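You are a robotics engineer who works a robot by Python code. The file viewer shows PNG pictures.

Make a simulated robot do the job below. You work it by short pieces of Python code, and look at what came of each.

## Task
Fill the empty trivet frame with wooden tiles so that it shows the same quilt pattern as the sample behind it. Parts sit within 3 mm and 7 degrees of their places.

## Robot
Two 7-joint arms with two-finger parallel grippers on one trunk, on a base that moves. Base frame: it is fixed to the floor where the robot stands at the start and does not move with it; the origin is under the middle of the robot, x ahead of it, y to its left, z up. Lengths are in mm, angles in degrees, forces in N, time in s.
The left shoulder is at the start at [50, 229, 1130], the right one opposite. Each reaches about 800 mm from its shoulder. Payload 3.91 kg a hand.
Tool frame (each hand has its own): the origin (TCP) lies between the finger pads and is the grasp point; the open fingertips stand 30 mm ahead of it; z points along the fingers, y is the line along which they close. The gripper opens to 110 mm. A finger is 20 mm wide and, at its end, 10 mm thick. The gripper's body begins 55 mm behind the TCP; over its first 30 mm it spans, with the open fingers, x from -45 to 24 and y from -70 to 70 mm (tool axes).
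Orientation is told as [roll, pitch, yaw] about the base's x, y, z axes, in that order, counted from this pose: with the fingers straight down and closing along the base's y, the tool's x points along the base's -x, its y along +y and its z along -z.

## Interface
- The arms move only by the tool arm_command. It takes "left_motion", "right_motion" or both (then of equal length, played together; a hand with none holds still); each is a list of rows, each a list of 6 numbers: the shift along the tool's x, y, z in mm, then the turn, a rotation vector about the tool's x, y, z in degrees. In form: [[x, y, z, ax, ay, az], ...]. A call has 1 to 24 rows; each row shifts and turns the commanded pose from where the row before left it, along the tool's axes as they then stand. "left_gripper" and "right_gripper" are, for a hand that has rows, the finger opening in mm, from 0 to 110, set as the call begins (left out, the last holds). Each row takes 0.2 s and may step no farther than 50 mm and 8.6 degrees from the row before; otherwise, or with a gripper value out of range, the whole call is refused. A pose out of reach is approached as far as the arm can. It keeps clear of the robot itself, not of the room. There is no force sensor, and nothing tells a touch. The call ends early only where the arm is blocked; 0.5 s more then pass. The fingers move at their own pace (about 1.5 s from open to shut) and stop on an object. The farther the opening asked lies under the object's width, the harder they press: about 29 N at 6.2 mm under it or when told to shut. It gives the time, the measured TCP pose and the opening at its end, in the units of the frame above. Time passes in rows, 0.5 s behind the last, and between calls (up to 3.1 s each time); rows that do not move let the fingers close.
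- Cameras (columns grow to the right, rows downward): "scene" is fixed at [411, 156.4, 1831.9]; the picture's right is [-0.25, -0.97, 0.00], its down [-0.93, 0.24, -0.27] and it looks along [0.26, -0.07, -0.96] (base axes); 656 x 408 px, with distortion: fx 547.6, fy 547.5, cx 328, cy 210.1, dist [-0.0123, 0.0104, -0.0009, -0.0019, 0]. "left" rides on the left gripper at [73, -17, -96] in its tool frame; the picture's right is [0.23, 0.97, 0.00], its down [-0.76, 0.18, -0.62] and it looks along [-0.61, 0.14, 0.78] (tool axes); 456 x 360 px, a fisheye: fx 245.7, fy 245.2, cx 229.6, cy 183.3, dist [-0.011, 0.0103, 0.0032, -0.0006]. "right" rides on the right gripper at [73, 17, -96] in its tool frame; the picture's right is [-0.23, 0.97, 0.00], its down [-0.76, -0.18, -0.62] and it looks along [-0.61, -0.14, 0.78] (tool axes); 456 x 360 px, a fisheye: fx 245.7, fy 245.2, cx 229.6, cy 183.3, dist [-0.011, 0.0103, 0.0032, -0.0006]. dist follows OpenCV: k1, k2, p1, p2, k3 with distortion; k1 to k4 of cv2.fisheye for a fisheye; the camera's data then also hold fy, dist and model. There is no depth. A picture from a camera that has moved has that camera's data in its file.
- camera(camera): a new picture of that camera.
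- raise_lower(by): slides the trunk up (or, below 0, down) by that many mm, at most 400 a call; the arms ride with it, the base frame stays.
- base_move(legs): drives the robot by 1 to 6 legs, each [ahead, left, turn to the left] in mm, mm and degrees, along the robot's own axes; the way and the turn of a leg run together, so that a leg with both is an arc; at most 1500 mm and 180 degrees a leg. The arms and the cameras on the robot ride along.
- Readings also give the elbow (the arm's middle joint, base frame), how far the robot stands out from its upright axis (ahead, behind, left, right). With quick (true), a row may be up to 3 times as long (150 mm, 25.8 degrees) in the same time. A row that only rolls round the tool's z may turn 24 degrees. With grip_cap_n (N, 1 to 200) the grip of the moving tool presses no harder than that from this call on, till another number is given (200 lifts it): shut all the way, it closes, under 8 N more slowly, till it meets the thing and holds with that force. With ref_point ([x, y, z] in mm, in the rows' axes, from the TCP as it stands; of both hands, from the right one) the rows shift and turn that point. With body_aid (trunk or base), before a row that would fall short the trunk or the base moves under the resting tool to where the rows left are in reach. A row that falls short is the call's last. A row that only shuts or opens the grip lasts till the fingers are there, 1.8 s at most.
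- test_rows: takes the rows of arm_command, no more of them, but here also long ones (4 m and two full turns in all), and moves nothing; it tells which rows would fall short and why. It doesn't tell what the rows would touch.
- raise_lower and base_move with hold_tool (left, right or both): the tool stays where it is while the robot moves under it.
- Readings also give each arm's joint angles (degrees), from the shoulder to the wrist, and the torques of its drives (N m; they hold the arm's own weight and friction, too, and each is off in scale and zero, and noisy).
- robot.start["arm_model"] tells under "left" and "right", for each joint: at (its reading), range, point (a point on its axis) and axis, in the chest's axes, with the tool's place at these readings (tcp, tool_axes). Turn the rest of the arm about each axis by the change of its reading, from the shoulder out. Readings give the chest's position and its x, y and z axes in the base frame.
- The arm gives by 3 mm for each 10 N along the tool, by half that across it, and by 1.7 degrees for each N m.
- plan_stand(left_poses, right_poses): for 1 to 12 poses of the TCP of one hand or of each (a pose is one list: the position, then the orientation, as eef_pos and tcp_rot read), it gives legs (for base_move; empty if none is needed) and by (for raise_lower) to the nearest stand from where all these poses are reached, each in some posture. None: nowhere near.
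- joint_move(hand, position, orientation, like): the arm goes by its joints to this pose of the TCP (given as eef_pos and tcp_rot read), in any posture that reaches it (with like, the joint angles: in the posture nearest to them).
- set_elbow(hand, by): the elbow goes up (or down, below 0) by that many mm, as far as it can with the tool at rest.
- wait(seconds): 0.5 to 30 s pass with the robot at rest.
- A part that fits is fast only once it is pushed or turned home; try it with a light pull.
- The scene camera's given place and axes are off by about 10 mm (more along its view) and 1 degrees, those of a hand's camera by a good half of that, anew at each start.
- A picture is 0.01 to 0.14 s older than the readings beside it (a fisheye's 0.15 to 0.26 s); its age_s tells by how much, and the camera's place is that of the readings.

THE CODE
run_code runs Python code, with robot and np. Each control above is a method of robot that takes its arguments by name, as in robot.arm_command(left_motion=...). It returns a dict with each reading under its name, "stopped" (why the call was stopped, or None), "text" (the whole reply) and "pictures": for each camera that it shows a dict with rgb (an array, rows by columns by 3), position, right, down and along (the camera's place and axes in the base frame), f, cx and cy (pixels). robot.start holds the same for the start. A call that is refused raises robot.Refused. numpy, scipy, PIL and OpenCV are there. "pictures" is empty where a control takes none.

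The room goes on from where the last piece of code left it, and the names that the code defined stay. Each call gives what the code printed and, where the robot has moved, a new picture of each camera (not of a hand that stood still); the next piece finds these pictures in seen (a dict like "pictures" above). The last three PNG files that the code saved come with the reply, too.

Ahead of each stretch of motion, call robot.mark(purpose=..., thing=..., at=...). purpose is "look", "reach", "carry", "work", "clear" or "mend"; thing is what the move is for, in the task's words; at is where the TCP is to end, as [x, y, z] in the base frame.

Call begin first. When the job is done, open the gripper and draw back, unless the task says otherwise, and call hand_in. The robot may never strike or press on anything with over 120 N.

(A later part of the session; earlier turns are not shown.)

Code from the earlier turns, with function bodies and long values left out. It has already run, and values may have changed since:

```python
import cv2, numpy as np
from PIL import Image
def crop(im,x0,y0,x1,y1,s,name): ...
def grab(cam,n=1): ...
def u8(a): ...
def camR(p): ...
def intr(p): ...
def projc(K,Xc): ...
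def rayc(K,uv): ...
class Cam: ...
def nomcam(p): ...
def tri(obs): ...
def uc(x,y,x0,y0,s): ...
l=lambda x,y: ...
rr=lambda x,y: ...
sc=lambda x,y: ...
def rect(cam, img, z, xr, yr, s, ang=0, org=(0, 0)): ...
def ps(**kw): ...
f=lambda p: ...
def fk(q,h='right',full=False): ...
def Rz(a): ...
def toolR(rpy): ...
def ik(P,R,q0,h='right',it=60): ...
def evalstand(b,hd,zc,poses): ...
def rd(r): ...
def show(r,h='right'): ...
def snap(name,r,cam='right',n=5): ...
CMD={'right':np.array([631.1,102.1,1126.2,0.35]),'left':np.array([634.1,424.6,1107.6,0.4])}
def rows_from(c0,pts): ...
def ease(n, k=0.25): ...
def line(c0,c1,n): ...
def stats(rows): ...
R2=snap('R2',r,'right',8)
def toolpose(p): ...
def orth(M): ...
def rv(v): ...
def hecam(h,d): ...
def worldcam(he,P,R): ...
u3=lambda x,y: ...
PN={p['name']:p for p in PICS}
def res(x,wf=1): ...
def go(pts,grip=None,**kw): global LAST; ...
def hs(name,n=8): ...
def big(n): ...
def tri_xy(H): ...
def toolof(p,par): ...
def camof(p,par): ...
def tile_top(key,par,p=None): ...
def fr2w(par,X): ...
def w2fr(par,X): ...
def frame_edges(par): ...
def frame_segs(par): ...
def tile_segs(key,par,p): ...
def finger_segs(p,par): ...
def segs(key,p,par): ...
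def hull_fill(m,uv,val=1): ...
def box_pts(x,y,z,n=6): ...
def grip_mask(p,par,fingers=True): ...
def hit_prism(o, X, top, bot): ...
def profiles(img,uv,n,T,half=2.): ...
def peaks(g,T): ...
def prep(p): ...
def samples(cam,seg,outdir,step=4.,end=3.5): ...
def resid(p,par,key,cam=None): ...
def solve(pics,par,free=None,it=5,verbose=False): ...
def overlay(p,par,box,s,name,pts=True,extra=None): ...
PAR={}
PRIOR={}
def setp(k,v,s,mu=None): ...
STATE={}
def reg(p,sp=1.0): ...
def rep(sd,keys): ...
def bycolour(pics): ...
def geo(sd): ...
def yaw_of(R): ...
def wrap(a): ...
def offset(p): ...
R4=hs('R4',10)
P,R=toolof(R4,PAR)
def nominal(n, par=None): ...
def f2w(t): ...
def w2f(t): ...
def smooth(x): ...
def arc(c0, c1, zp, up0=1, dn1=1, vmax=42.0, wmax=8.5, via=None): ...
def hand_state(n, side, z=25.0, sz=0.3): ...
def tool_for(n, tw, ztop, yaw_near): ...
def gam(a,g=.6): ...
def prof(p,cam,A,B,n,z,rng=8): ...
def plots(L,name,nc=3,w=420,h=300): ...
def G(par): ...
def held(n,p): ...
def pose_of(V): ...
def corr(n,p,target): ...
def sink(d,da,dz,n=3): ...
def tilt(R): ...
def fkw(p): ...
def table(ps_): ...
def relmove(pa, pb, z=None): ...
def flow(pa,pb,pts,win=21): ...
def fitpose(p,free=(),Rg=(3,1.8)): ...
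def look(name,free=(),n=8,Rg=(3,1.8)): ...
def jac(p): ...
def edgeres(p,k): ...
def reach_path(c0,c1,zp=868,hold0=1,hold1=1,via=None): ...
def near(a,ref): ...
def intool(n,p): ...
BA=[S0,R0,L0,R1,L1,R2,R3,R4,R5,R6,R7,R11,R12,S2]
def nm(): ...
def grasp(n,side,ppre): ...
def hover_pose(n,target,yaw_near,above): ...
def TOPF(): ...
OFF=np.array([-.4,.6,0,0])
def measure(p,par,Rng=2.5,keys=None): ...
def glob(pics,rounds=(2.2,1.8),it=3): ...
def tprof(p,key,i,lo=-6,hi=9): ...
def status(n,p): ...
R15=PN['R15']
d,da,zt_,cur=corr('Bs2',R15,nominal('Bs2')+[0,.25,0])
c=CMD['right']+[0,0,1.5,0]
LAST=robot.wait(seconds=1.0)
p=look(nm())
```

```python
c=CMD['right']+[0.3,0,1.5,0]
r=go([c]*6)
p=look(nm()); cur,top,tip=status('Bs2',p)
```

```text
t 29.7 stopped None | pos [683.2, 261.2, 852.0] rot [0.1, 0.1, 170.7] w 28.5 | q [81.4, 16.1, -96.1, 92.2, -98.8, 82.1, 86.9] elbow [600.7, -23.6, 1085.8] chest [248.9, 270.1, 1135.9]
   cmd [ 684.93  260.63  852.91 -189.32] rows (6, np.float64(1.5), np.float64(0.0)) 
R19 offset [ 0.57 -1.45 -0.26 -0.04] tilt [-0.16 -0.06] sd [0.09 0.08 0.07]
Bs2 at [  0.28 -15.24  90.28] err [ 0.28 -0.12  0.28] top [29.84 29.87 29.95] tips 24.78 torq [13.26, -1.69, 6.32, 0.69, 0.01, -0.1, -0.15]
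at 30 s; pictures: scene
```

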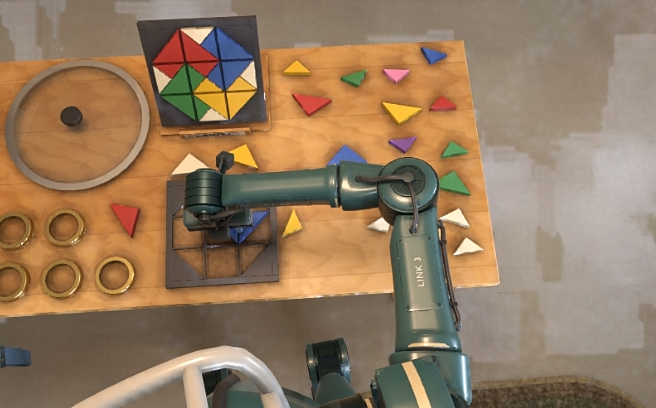

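```python
def release(n,p,w):
    cur,top,tip=status(n,p); key=n+'@frame'
    setp(key,np.r_[f2w(cur),PAR['BL2@frame'][3],0,0],[2,2,3,1.5,1,1]); STATE[n]=key
    robot.mark(purpose='clear',thing=NAME(n),at=[float(x) for x in CMD['right'][:3]+[0,0,20]])
    go([CMD['right']],grip=w)
    q=look(nm(),free=[key]); placed(n); print(edgeres(q,key) if key in q['meas'] else 'unseen'); return q
def NAME(n): return ('large ' if big(n) else 'small ')+dict(B='blue',R='red',G='green',Y='yellow',C='cream')[n[0]]+' tile'
def placed(n):
    v=PAR[n+'@frame']; c=w2f(v[:3]); print('  placed',n,'err',np.r_[c[:2]-nominal(n)[:2],wrap(c[2]-nominal(n)[2])].round(2),'tops',w2fr(PAR,tile_top(n+'@frame',PAR)[0])[:,2].round(2))
q=release('Bs2',p,56)
overlay(q,PAR,(150,50,350,220),6,'a.png'); crop(gam(q['avg']),170,70,310,210,8,'b.png')
```

```text
Bs2 at [  0.28 -15.24  90.28] err [ 0.28 -0.12  0.28] top [29.84 29.87 29.95] tips 24.78 torq [13.26, -1.69, 6.32, 0.69, 0.01, -0.1, -0.15]
t 30.5 stopped None | pos [683.2, 261.1, 852.1] rot [0.1, 0.1, 170.7] w 56.4 | q [81.4, 16.1, -96.1, 92.2, -98.8, 82.1, 86.9] elbow [600.7, -23.6, 1085.8] chest [248.9, 270.1, 1135.9]
   cmd [ 684.93  260.63  852.91 -189.32] rows (1, np.float64(0.0), np.float64(0.0)) 
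R20 offset [ 0.63 -1.48 -0.24 -0.06] tilt [-0.17 -0.07] sd [0.09 0.07 0.08]
Bs2@frame [687.66, 258.07, 80.66, 0.71, 0.37, -0.05] +- [0.55, 0.38, 0.64, 1.32, 0.93, 1.0]
  placed Bs2 err [ 2.95 -1.26  0.62] tops [22.37 22.53 22.17]
{0: -0.08, 2: -0.34, 4: -0.14}
at 31 s; pictures: scene, right, a.png, b.png
```

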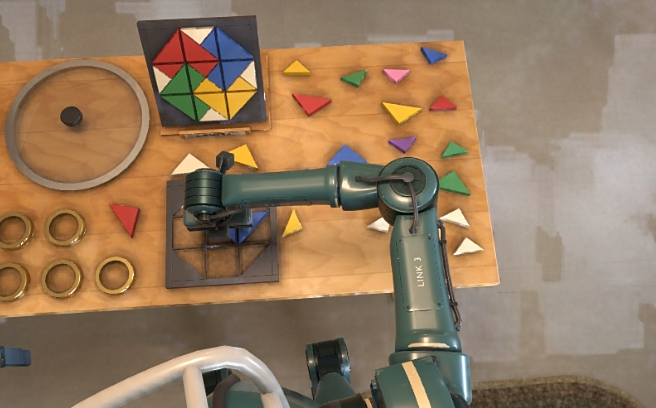

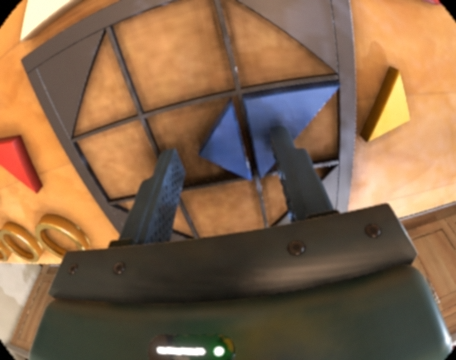

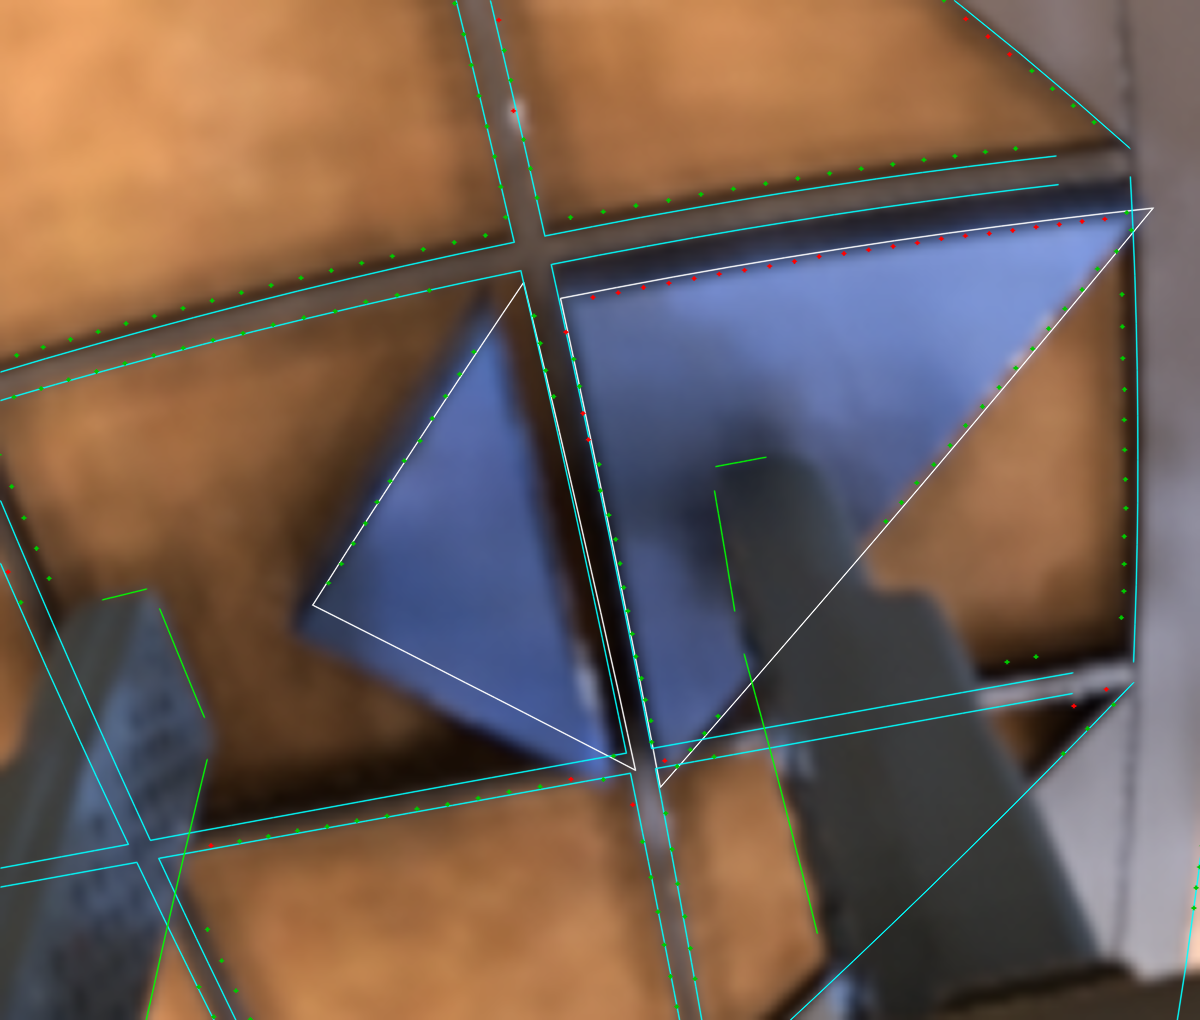

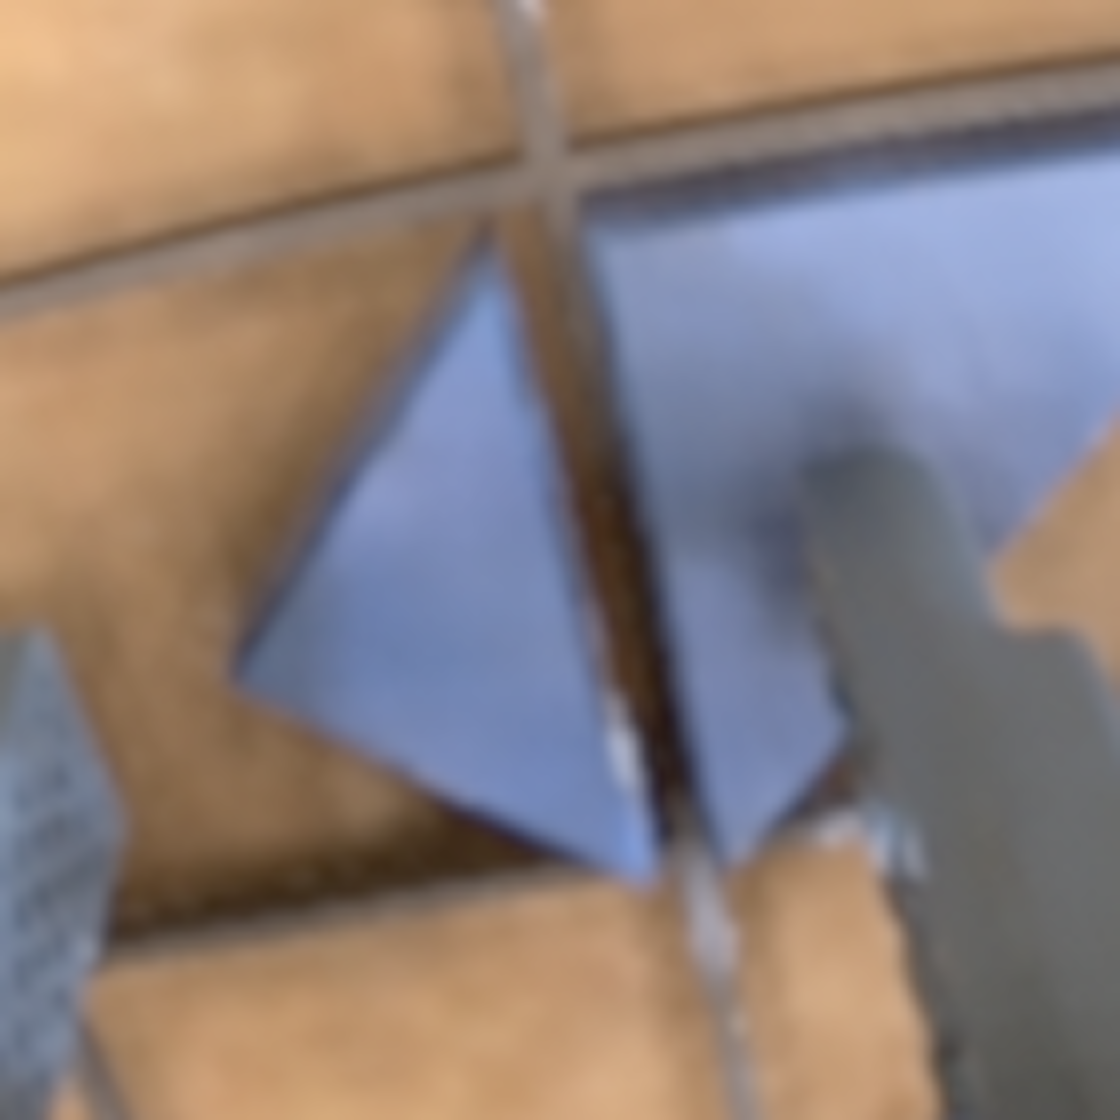

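```python
R20=PN['R20']
setp('Bs2@frame',np.r_[f2w(nominal('Bs2')+[0,2.5,0]),PAR['BL2@frame'][3],0,0],[2,2,3,.3,.3,.3])
def newstate(n,sig=(1,1,1.5,.2,.2,.2)):
    old=STATE[n]; k=n+'@frame'+(str(int(old.split('frame')[1] or 1)+1)); setp(k,PAR[old].copy(),sig); STATE[n]=k; return k
def placed(n):
    v=PAR[STATE[n]]; c=w2f(v[:3]); print('  placed',n,'err',np.r_[c[:2]-nominal(n)[:2],wrap(c[2]-nominal(n)[2])].round(2),'tops',w2fr(PAR,tile_top(STATE[n],PAR)[0])[:,2].round(2))
k=newstate('BL2'); R20['tiles']=list(STATE.values())
s=fitpose(R20,['Bs2@frame',k],(2.5,1.8,1.8)); placed('Bs2'); placed('BL2'); print(edgeres(R20,'Bs2@frame'),edgeres(R20,k))
print(w2fr(PAR,tile_top('Bs2@frame',PAR)[0]).round(2),w2fr(PAR,tile_top(k,PAR)[0]).round(2))
overlay(R20,PAR,(150,50,350,220),6,'a.png')
Image.fromarray(np.hstack([cv2.resize(gam(p['avg'][110:240,130:330],.7),None,fx=3.4,fy=3.4,interpolation=cv2.INTER_CUBIC) for p in (R2,R4)])).save('b.png')
```

```text
placed Bs2 err [-0.35  1.82  1.25] tops [22.47 22.48 22.45]
  placed BL2 err [-0.47  0.47  0.15] tops [22.4  22.4  22.33]
{0: 0.01, 2: -0.53, 4: -0.02} {0: 0.22, 2: 0.21, 4: 0.12}
[[ -0.66   0.96  22.47]
 [-28.59 -28.2   22.48]
 [ 28.5  -26.96  22.45]] [[ 28.9  -33.1   22.4 ]
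 [-29.05 -33.25  22.4 ]
 [ 29.05 -91.05  22.33]]
at 31 s; pictures: a.png, b.png
```

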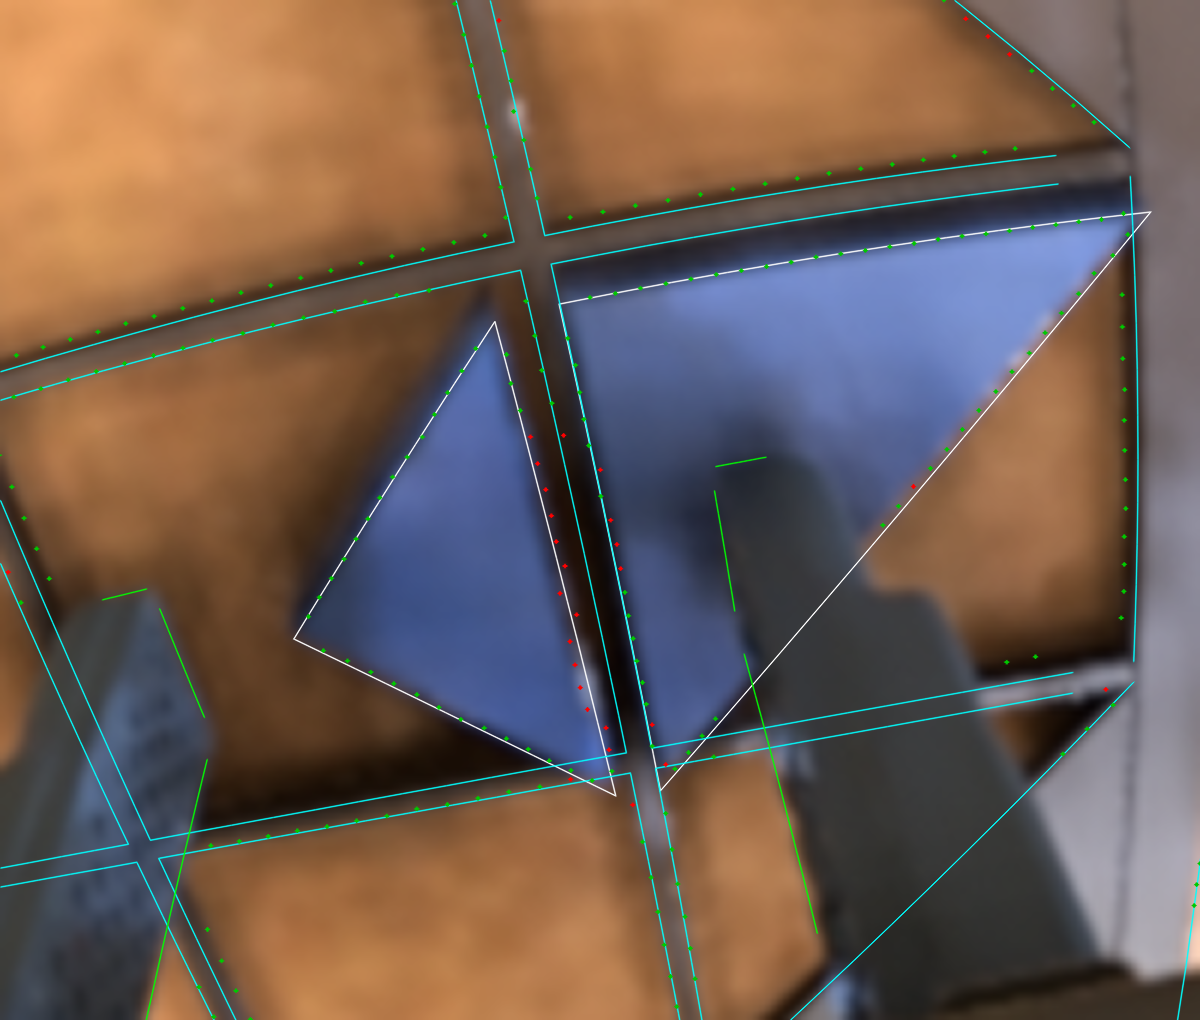

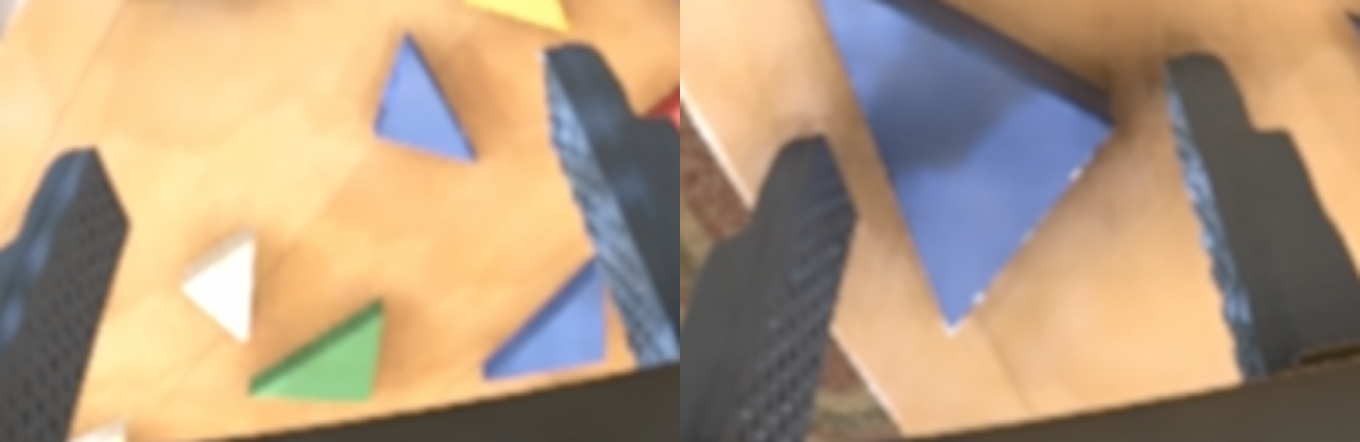

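```python
def tipcmd(u,v,zrel,yaw):
    # command that puts the TCP over frame point (u,v), model fingertips at zrel above the table
    w=fr2w(PAR,[u,v,zrel+30])[0]; return np.r_[w,yaw]-OFF
OFF=offset(R20); c0=CMD['right'].copy(); yaw=c0[3]
c1=tipcmd(-.3,15.5,28,yaw)
pts=[c0+(c1-c0)*np.array([s,s,min(1,2.5*s),0]) for s in ease(5)]
robot.mark(purpose='mend',thing='small blue tile',at=[float(x) for x in tipcmd(-.3,8.3,14.5,yaw)[:3]])
r=go(pts,grip=0)
assert r['right_grip_width']<2
pts=[tipcmd(-.3,15,21,yaw),tipcmd(-.3,14,15.5,yaw),tipcmd(-.3,12,14.5,yaw),tipcmd(-.3,10,14.5,yaw),tipcmd(-.3,8.6,14.5,yaw)]; pts+=[pts[-1]]*2
r=go(pts)
k=newstate('Bs2',(2,2,2,.2,.2,.2)); PAR[k][:3]=f2w(nominal('Bs2')+[-.3,0,0])
p=look(nm(),free=[k],Rg=(2.5,1.8)); placed('Bs2'); P,R=toolof(p,PAR); print(w2fr(PAR,P+30*R[:,2]),r['right_joint torques'],edgeres(p,k))
overlay(p,PAR,(170,40,370,220),6,'a.png'); crop(gam(p['avg']),200,60,340,200,8,'b.png')
```

```text
t 32.0 stopped None | pos [688.6, 291.3, 855.6] rot [-0.1, 0.0, 170.8] w 35.2 | q [81.3, 10.7, -95.4, 86.8, -98.2, 82.5, 86.7] elbow [604.8, 4.5, 1086.1] chest [248.8, 269.9, 1135.9]
   cmd [ 689.39  291.5   856.11 -189.32] rows (5, np.float64(8.0), np.float64(0.0)) 
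Traceback (most recent call last):
  File "code45", line 9, in <module>
    assert r['right_grip_width']<2
           ^^^^^^^^^^^^^^^^^^^^^^^
AssertionError
at 32 s; pictures: scene, right
```

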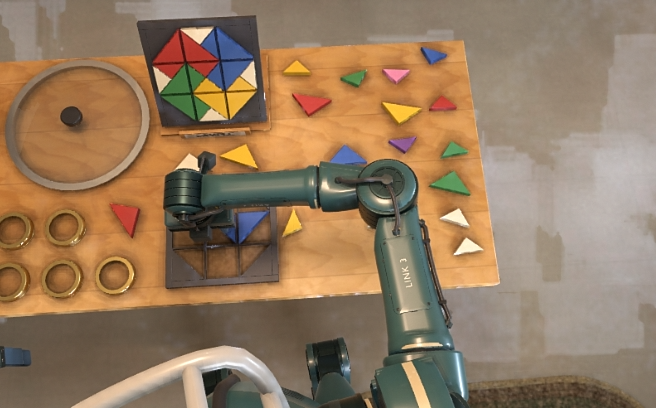

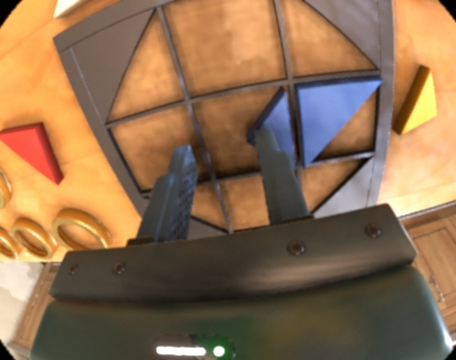

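```python
r=go([CMD['right']],grip=0,grip_cap_n=200)
assert r['right_grip_width']<2
p=look(nm()); OFF=offset(p); print(w2fr(PAR,toolof(p,PAR)[0]))
pts=[tipcmd(-.3,15,21,yaw),tipcmd(-.3,14,15.5,yaw),tipcmd(-.3,12,14.5,yaw),tipcmd(-.3,10,14.5,yaw),tipcmd(-.3,8.6,14.5,yaw)]; pts+=[pts[-1]]*3
r=go(pts)
k=newstate('Bs2',(2,2,2,.2,.2,.2)); PAR[k][:3]=f2w(nominal('Bs2')+[-.3,0,0])
p=look(nm(),free=[k],Rg=(2.5,1.8)); placed('Bs2'); P,R=toolof(p,PAR); print(w2fr(PAR,P+30*R[:,2]),r['right_joint torques'],edgeres(p,k))
overlay(p,PAR,(170,40,370,220),6,'a.png'); crop(gam(p['avg']),200,60,340,200,8,'b.png')
```

```text
t 34.3 stopped None | pos [688.6, 291.7, 855.6] rot [0.0, -0.1, 170.7] w 0.1 | q [81.3, 10.6, -95.4, 86.6, -98.1, 82.6, 86.7] elbow [605.7, 4.7, 1086.9] chest [248.9, 270.1, 1135.9]
   cmd [ 689.39  291.5   856.11 -189.32] rows (1, np.float64(0.0), np.float64(0.0)) 
R21 offset [ 1.55 -1.62 -0.56 -0.09] tilt [0.13 0.03] sd [0.09 0.07 0.07]
[[ 0.67794172 15.51580293 57.67120071]]
t 36.0 stopped None | pos [686.9, 285.1, 843.4] rot [0.0, -0.1, 170.7] w 0.1 | q [80.1, 11.5, -96.3, 87.5, -99.3, 81.4, 86.9] elbow [605.7, -0.5, 1079.6] chest [248.9, 270.1, 1135.9]
   cmd [ 687.23  284.85  842.94 -189.23] rows (8, np.float64(6.8), np.float64(0.1)) 
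R22 offset [ 0.68 -0.84 -0.31 -0.16] tilt [0.12 0.08] sd [0.07 0.07 0.07]
Bs2@frame2 [684.73, 259.81, 81.22, 0.79, 0.01, -0.02] +- [0.21, 0.12, 0.38, 0.19, 0.2, 0.2]
  placed Bs2 err [-0.23 -0.04  1.19] tops [22.44 22.43 22.43]
[[-1.34269485  9.27744062 14.75629506]] [13.61, -2.47, 6.26, 0.58, 0.01, -0.09, -0.13] {0: 0.15, 2: 0.26, 4: 0.12}
at 36 s; pictures: scene, right, a.png, b.png
```

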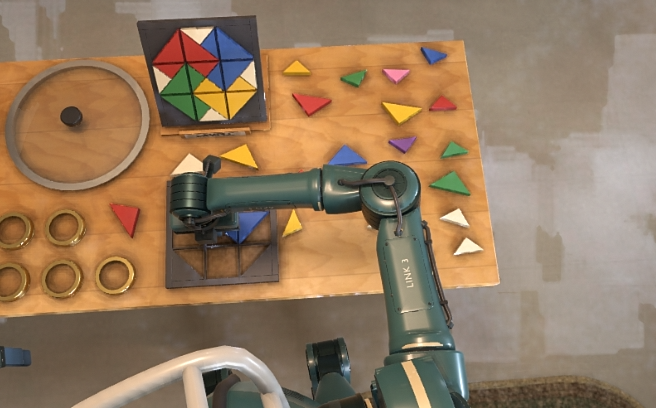

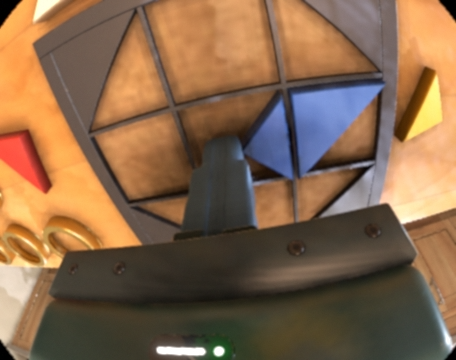

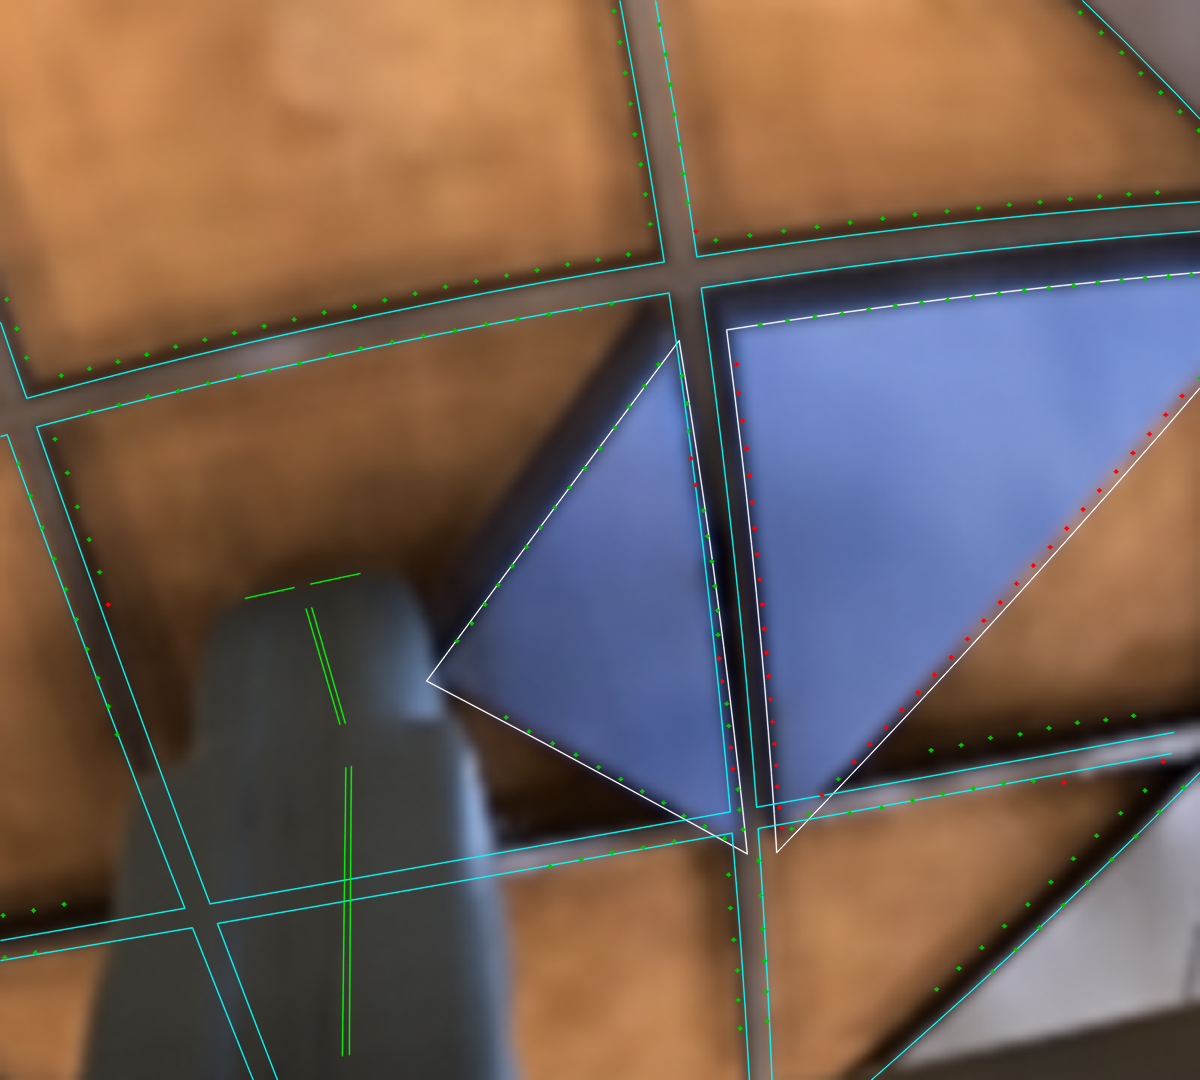

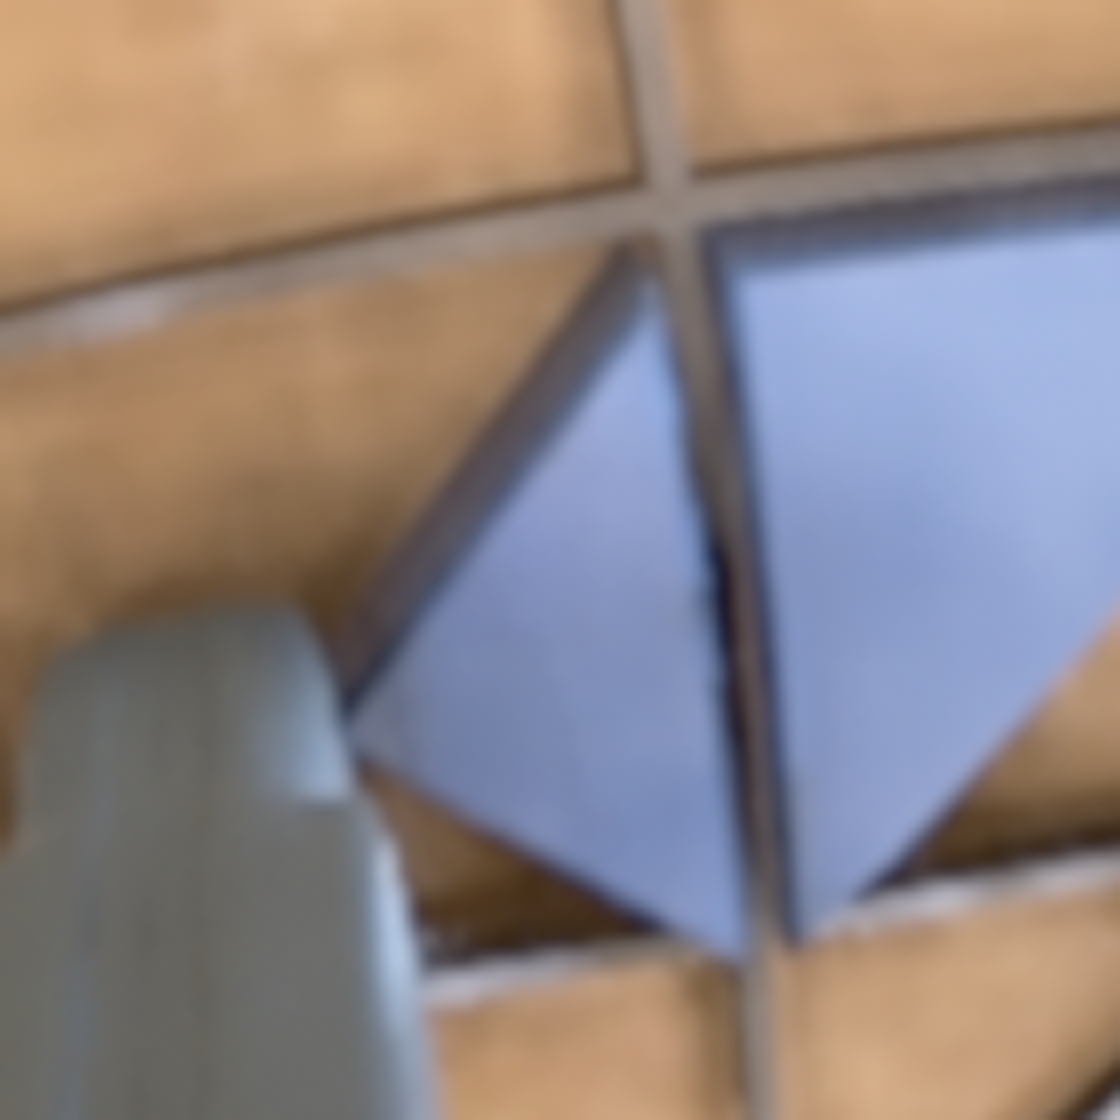

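```python
c0=CMD['right'].copy(); dv=np.r_[Rz(PAR['frame'][2])[:2,1],0,0]
pts=[c0-.9*dv]*3+[c0+2*dv+[0,0,5,0],c0+2*dv+[0,0,20,0]]
r=go(pts)
k=newstate('Bs2',(.6,.6,1,.2,.2,.2)); p=look(nm(),free=[k],Rg=(4,2.5,1.8)); placed('Bs2')
def TOPT(): g=G(PAR); return g['zt']+g['th']
def pick_pose(n,side,yaw_near,zh=27.8,off=(0,0,-.3)):
    v=PAR[STATE[n]]; yaw=near(v[2]-90*side,yaw_near); c=np.r_[v[:2],TOPT()+zh]-toolR([0,0,yaw])@[0,-.4,0]-off
    return np.r_[c,yaw]
tg=pick_pose('GL2',1,-116); print(tg)
pts=arc(CMD['right'],tg,872,up0=0,dn1=2); pts+=[pts[-1]]*3; print(len(pts)); print(robot.test_rows(right_motion=rows_from(CMD['right'],pts))['text'])
robot.mark(purpose='reach',thing=NAME('GL2'),at=[float(x) for x in tg[:3]])
r=go(pts,grip=54)
p=look(nm(),free=['GL2@table'],Rg=(3,1.8)); print(intool('GL2',p).round(2)); PRE=p
overlay(p,PAR,(60,0,420,240),3.3,'a.png')
```

```text
t 37.4 stopped None | pos [685.8, 287.3, 863.1] rot [0.0, -0.1, 170.7] w 0.1 | q [81.9, 11.6, -94.9, 88.5, -97.7, 83.3, 87.4] elbow [604.1, -3.3, 1091.8] chest [248.8, 270.0, 1135.9]
   cmd [ 687.58  286.82  862.94 -189.23] rows (5, np.float64(15.0), np.float64(0.0)) 
R23 offset [ 0.48 -0.32 -0.99 -0.14] tilt [ 0.12 -0.  ] sd [0.1  0.09 0.08]
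Bs2@frame3 [684.03, 259.46, 80.45, 0.82, 0.01, -0.01] +- [0.2, 0.13, 0.37, 0.19, 0.2, 0.2]
  placed Bs2 err [-0.86 -0.51  0.41] tops [22.47 22.47 22.46]
[ 681.30548604 -185.93892887  839.42433868 -116.88925065]
19
every row is in reach
t 41.3 stopped None | pos [681.8, -184.4, 838.3] rot [0.1, 0.1, -117.1] w 53.8 | q [82.4, 74.8, -100.2, 91.5, -92.5, 72.3, -45.5] elbow [402.2, -252.4, 1117.9] chest [248.9, 269.4, 1136.3]
   cmd [ 681.31 -185.94  839.42 -116.89] rows (19, np.float64(39.1), np.float64(6.0)) 
R24 offset [ 0.06  0.22 -1.17 -0.12] tilt [ 0.11 -0.08] sd [0.09 0.13 0.1 ]
GL2@table [680.79, -186.16, -27.12] +- [0.14, 0.17, 0.24]
[[ -0.76  20.16  26.94]
 [ 40.3  -20.73  27.02]
 [-41.65 -20.89  26.83]]
at 41 s; pictures: scene, right, a.png
```

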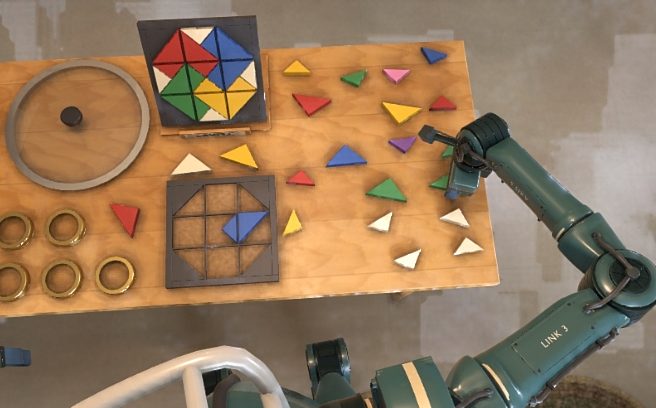

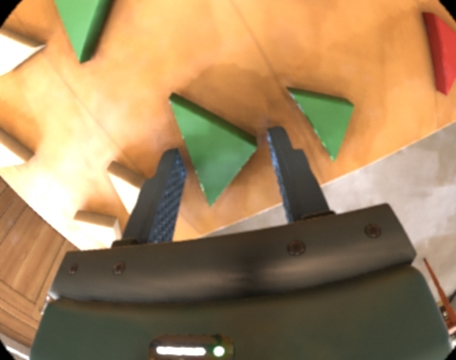

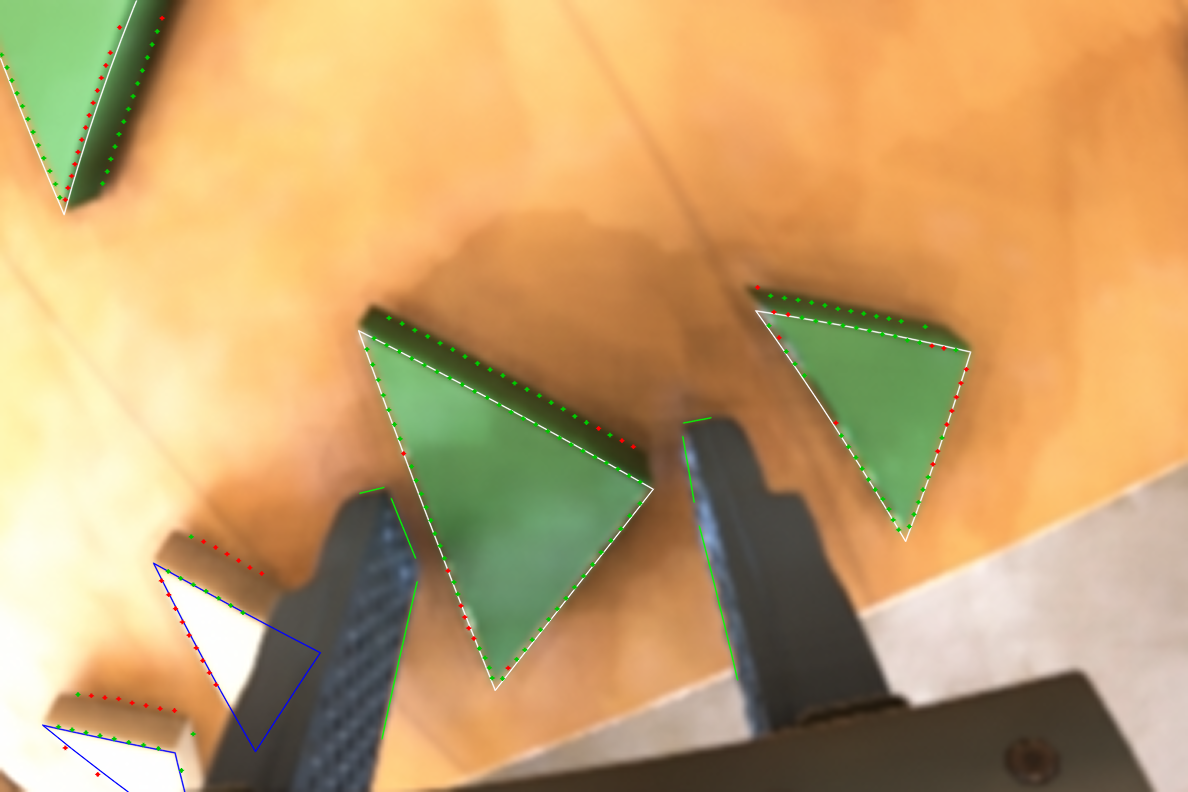

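```python
def refine(p,extra=(),Rg=(1.8,)):
    # this picture's pose and the tiles it sees, with all pictures that saw them
    for R_ in Rg:
        measure(p,PAR,R_); keys=[k for k in p['meas'] if '@' in k]
        s=solve([q for q in BA if q is p or any(k in q.get('meas',{}) for k in keys)],PAR,free=['pose_'+p['name']]+keys+list(extra),it=4)
    return s
def look(name,free=(),n=8,Rg=(3,1.8),low=False):
    p=hs(name,n); p['low']=low; reg(p,.8); PRIOR['pose_'+name]=(np.array([0,0,-.4,0,0,0]),np.array([.9,.9,.7,.12,.12,.12])); BA.append(p); s=fitpose(p,free,Rg); s=refine(p)
    P,R=toolof(p,PAR); print(name,'offset',offset(p).round(2),'tilt',tilt(R).round(2),'sd',s['pose_'+name][:3].round(2)); rep(s,free); return p
def grasp(n,side,ppre):
    V=intool(n,ppre); z0=V[:,2].mean(); x0=V[0,0]
    r=go([CMD['right']],grip=0,grip_cap_n=8); w=r['right_grip_width']
    assert (40<w<42) if big(n) else (27.5<w<29.5), 'width %s'%w
    # the tile still lies on the table: measure it there, then carry that over into the hand
    k=n+'@table2'; setp(k,PAR[STATE[n]].copy(),[1.5,1.5,2]); STATE[n]=k
    P,R=toolof(ppre,PAR); PAR[k][:2]=(P+R@[x0,-.4,z0])[:2]; PAR[k][2]=yaw_of(R)+90*side; PRIOR[k]=(PAR[k].copy(),np.array([1,1,1.]))
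    p=look(nm(),Rg=(2.2,1.8)); V=intool(n,p); m=(V[1]+V[2])/2; c=(m+V[0])/2; print('  in hand',c.round(2),edgeres(p,k))
    key=n+'@hand'; STATE[n]=key; tl=tilt(toolof(p,PAR)[1])
    setp(key,[c[0],c[1],c[2],90*side,0,0],[.5,.25,.25,.3,.25,.25],[c[0],(c[1]-.4)/2,c[2],90*side,0,0]); return p
refine(PRE); print(intool('GL2',PRE).round(2),offset(PRE))
p=grasp('GL2',1,PRE)
def TOPF(): return G(PAR)['zt']+22.45
def carry(n,target,yaw_near,above,off=(0,0,-.3,0),zp=874,via=None,hold=3):
    tg=tool_for(n,f2w(target),TOPF()+above,yaw_near)-np.array(off)
    pts=arc(CMD['right'],tg,zp,dn1=2,via=via); pts+=[pts[-1]]*max(0,min(hold,24-len(pts)))
    tr=robot.test_rows(right_motion=rows_from(CMD['right'],pts))['text']; print(len(pts),tr); assert tr.startswith('every')
    robot.mark(purpose='carry',thing=NAME(n),at=[float(x) for x in tg[:3]-[0,0,above]])
    go(pts,grip_cap_n=8); p=look(nm()); status(n,p); print(edgeres(p,STATE[n]),PAR[STATE[n]].round(2)); return p
p=carry('GL2',nominal('GL2'),-145,7.5,off=(-.3,.5,-.3,0))
overlay(p,PAR,(60,0,420,240),3.3,'a.png')
```

```text
[[ -0.71  20.16  26.92]
 [ 40.33 -20.75  27.04]
 [-41.63 -20.88  26.84]] [ 0.04599995  0.32102687 -1.16911477 -0.12557928]
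t 42.7 stopped None | pos [681.7, -184.4, 838.5] rot [0.1, 0.1, -117.1] w 40.8 | q [82.4, 74.9, -100.2, 91.5, -92.5, 72.3, -45.5] elbow [402.2, -252.4, 1117.9] chest [248.8, 269.4, 1136.3]
   cmd [ 681.31 -185.94  839.42 -116.89] rows (1, np.float64(0.0), np.float64(0.0)) 
R25 offset [-0.14  0.29 -1.03 -0.14] tilt [ 0.12 -0.08] sd [0.12 0.14 0.11]
  in hand [-0.69 -0.23 27.07] {0: 0.01, 1: -0.27, 2: -0.21, 4: -0.2}
21 every row is in reach
t 47.0 stopped None | pos [649.5, 330.0, 854.7] rot [0.0, -0.2, -145.2] w 40.8 | q [81.8, 5.1, -95.9, 89.7, -98.1, 83.5, 51.0] elbow [607.2, 34.7, 1083.4] chest [248.9, 268.4, 1128.3]
   cmd [ 649.54  330.11  855.19 -144.96] rows (21, np.float64(39.5), np.float64(2.1)) 
R26 offset [ 0.24 -0.23 -0.49 -0.26] tilt [-0.04  0.12] sd [0.12 0.09 0.14]
GL2 at [-47.52  47.36 -45.3 ] err [ 0.57 -0.73 -0.3 ] top [29.83 29.72 29.97] tips 26.83 torq [13.01, -1.74, 6.38, 0.75, 0.03, -0.09, -0.15]
{0: 0.05, 1: -1.87, 2: -0.09, 4: -0.21} [-7.400e-01 -1.900e-01  2.699e+01  8.997e+01 -1.000e-02 -6.000e-02]
at 47 s; pictures: scene, right, a.png
```

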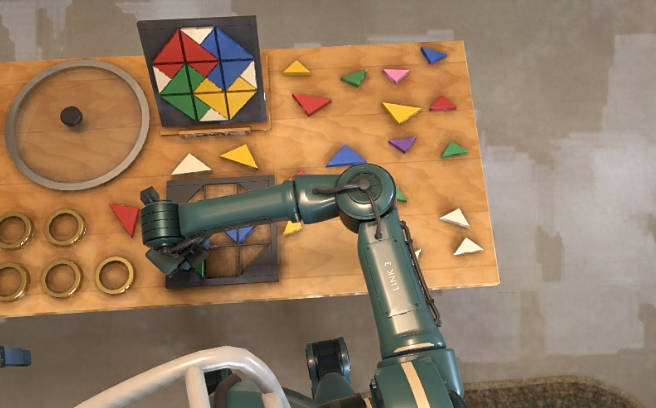

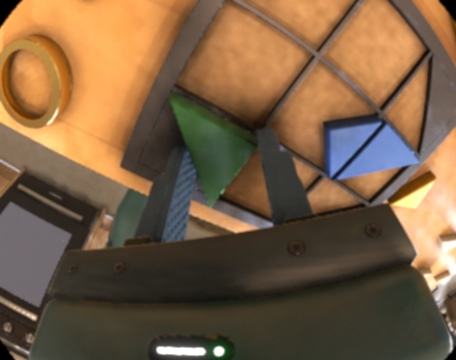

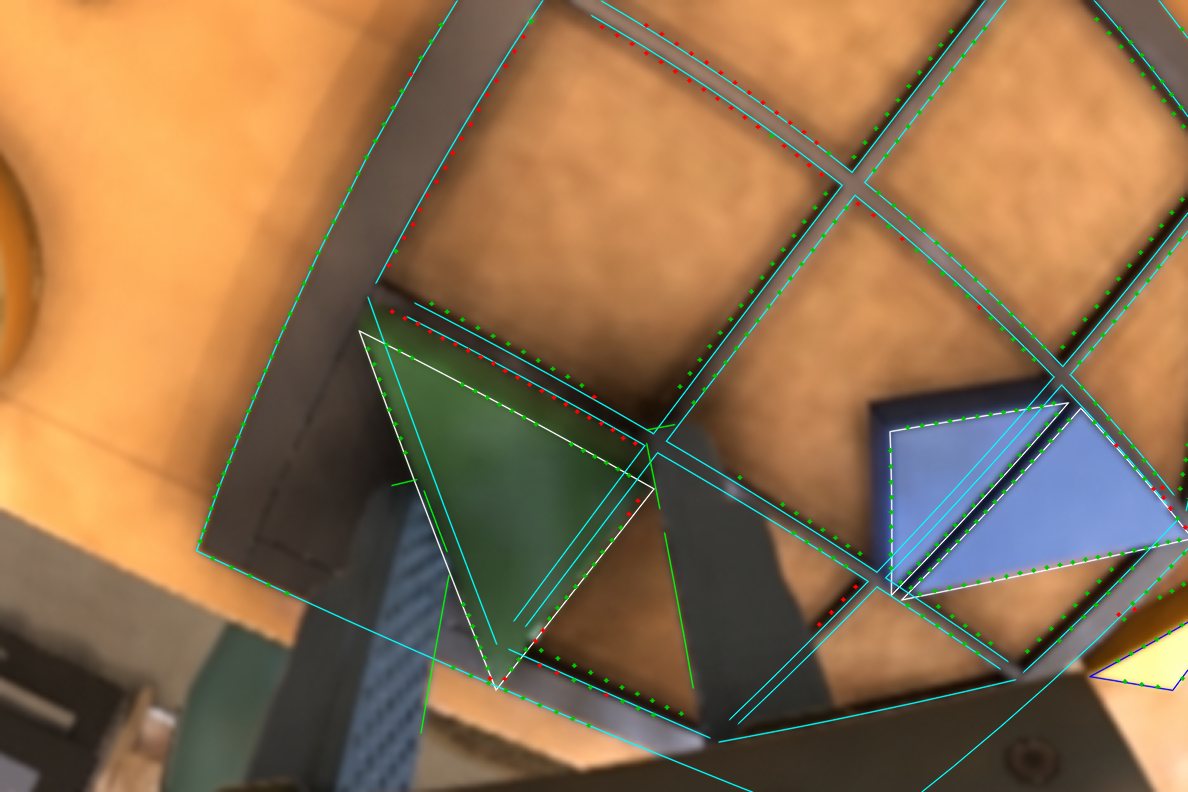

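```python
def adjust(n,p,target,ztop,gain=1.,hold=4,low=True,rows=2):
    d,da,zt_,cur=corr(n,p,target); dz=ztop-zt_
    pts=sink(d*gain,da,dz,rows); pts+=[pts[-1]]*hold
    go(pts); q=look(nm(),low=low); status(n,q); print(edgeres(q,STATE[n])); return q
p['low']=True; refine(p)
p=adjust('GL2',p,nominal('GL2'),27.8)
```

```text
t 48.3 stopped None | pos [647.1, 330.5, 854.6] rot [0.0, -0.1, -144.7] w 40.8 | q [81.7, 5.0, -96.0, 89.5, -98.2, 83.3, 50.4] elbow [607.7, 35.8, 1079.2] chest [248.9, 268.4, 1128.3]
   cmd [ 649.24  330.96  853.17 -144.67] rows (6, np.float64(1.2), np.float64(0.3)) 
R27 offset [ 0.79 -0.66  0.13 -0.03] tilt [-0.02  0.07] sd [0.12 0.09 0.14]
GL2 at [-47.42  47.74 -44.76] err [ 0.67 -0.35  0.24] top [28.44 28.34 28.63] tips 25.43 torq [12.91, -2.02, 6.41, 0.61, 0.01, -0.1, -0.13]
{0: -0.14, 2: -0.05, 4: -0.11}
at 48 s; pictures: scene
```

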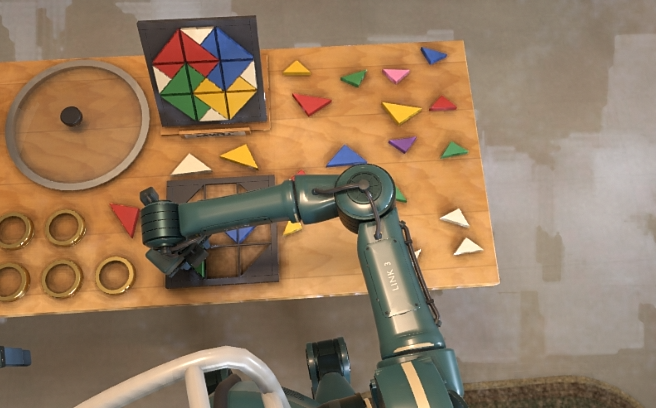

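```python
p=adjust('GL2',p,nominal('GL2'),22.9,gain=1.1,rows=3,hold=3)
overlay(p,PAR,(130,50,330,230),6,'a.png')
```

```text
t 49.6 stopped None | pos [648.2, 331.7, 847.6] rot [0.1, -0.1, -145.1] w 40.8 | q [81.1, 4.7, -96.4, 89.2, -98.8, 82.8, 51.0] elbow [609.0, 36.5, 1080.4] chest [248.9, 268.4, 1128.2]
   cmd [ 648.58  331.46  847.6  -144.91] rows (6, np.float64(2.8), np.float64(0.2)) 
R28 offset [ 0.42 -0.07 -0.6  -0.25] tilt [-0.07  0.02] sd [0.11 0.09 0.13]
GL2 at [-48.57  48.6  -45.16] err [-0.48  0.51 -0.16] top [22.23 22.09 22.42] tips 19.13 torq [12.76, -2.19, 6.44, 0.72, 0.02, -0.11, -0.11]
{0: -0.19, 2: -0.17, 4: -0.5}
at 50 s; pictures: scene, right, a.png
```

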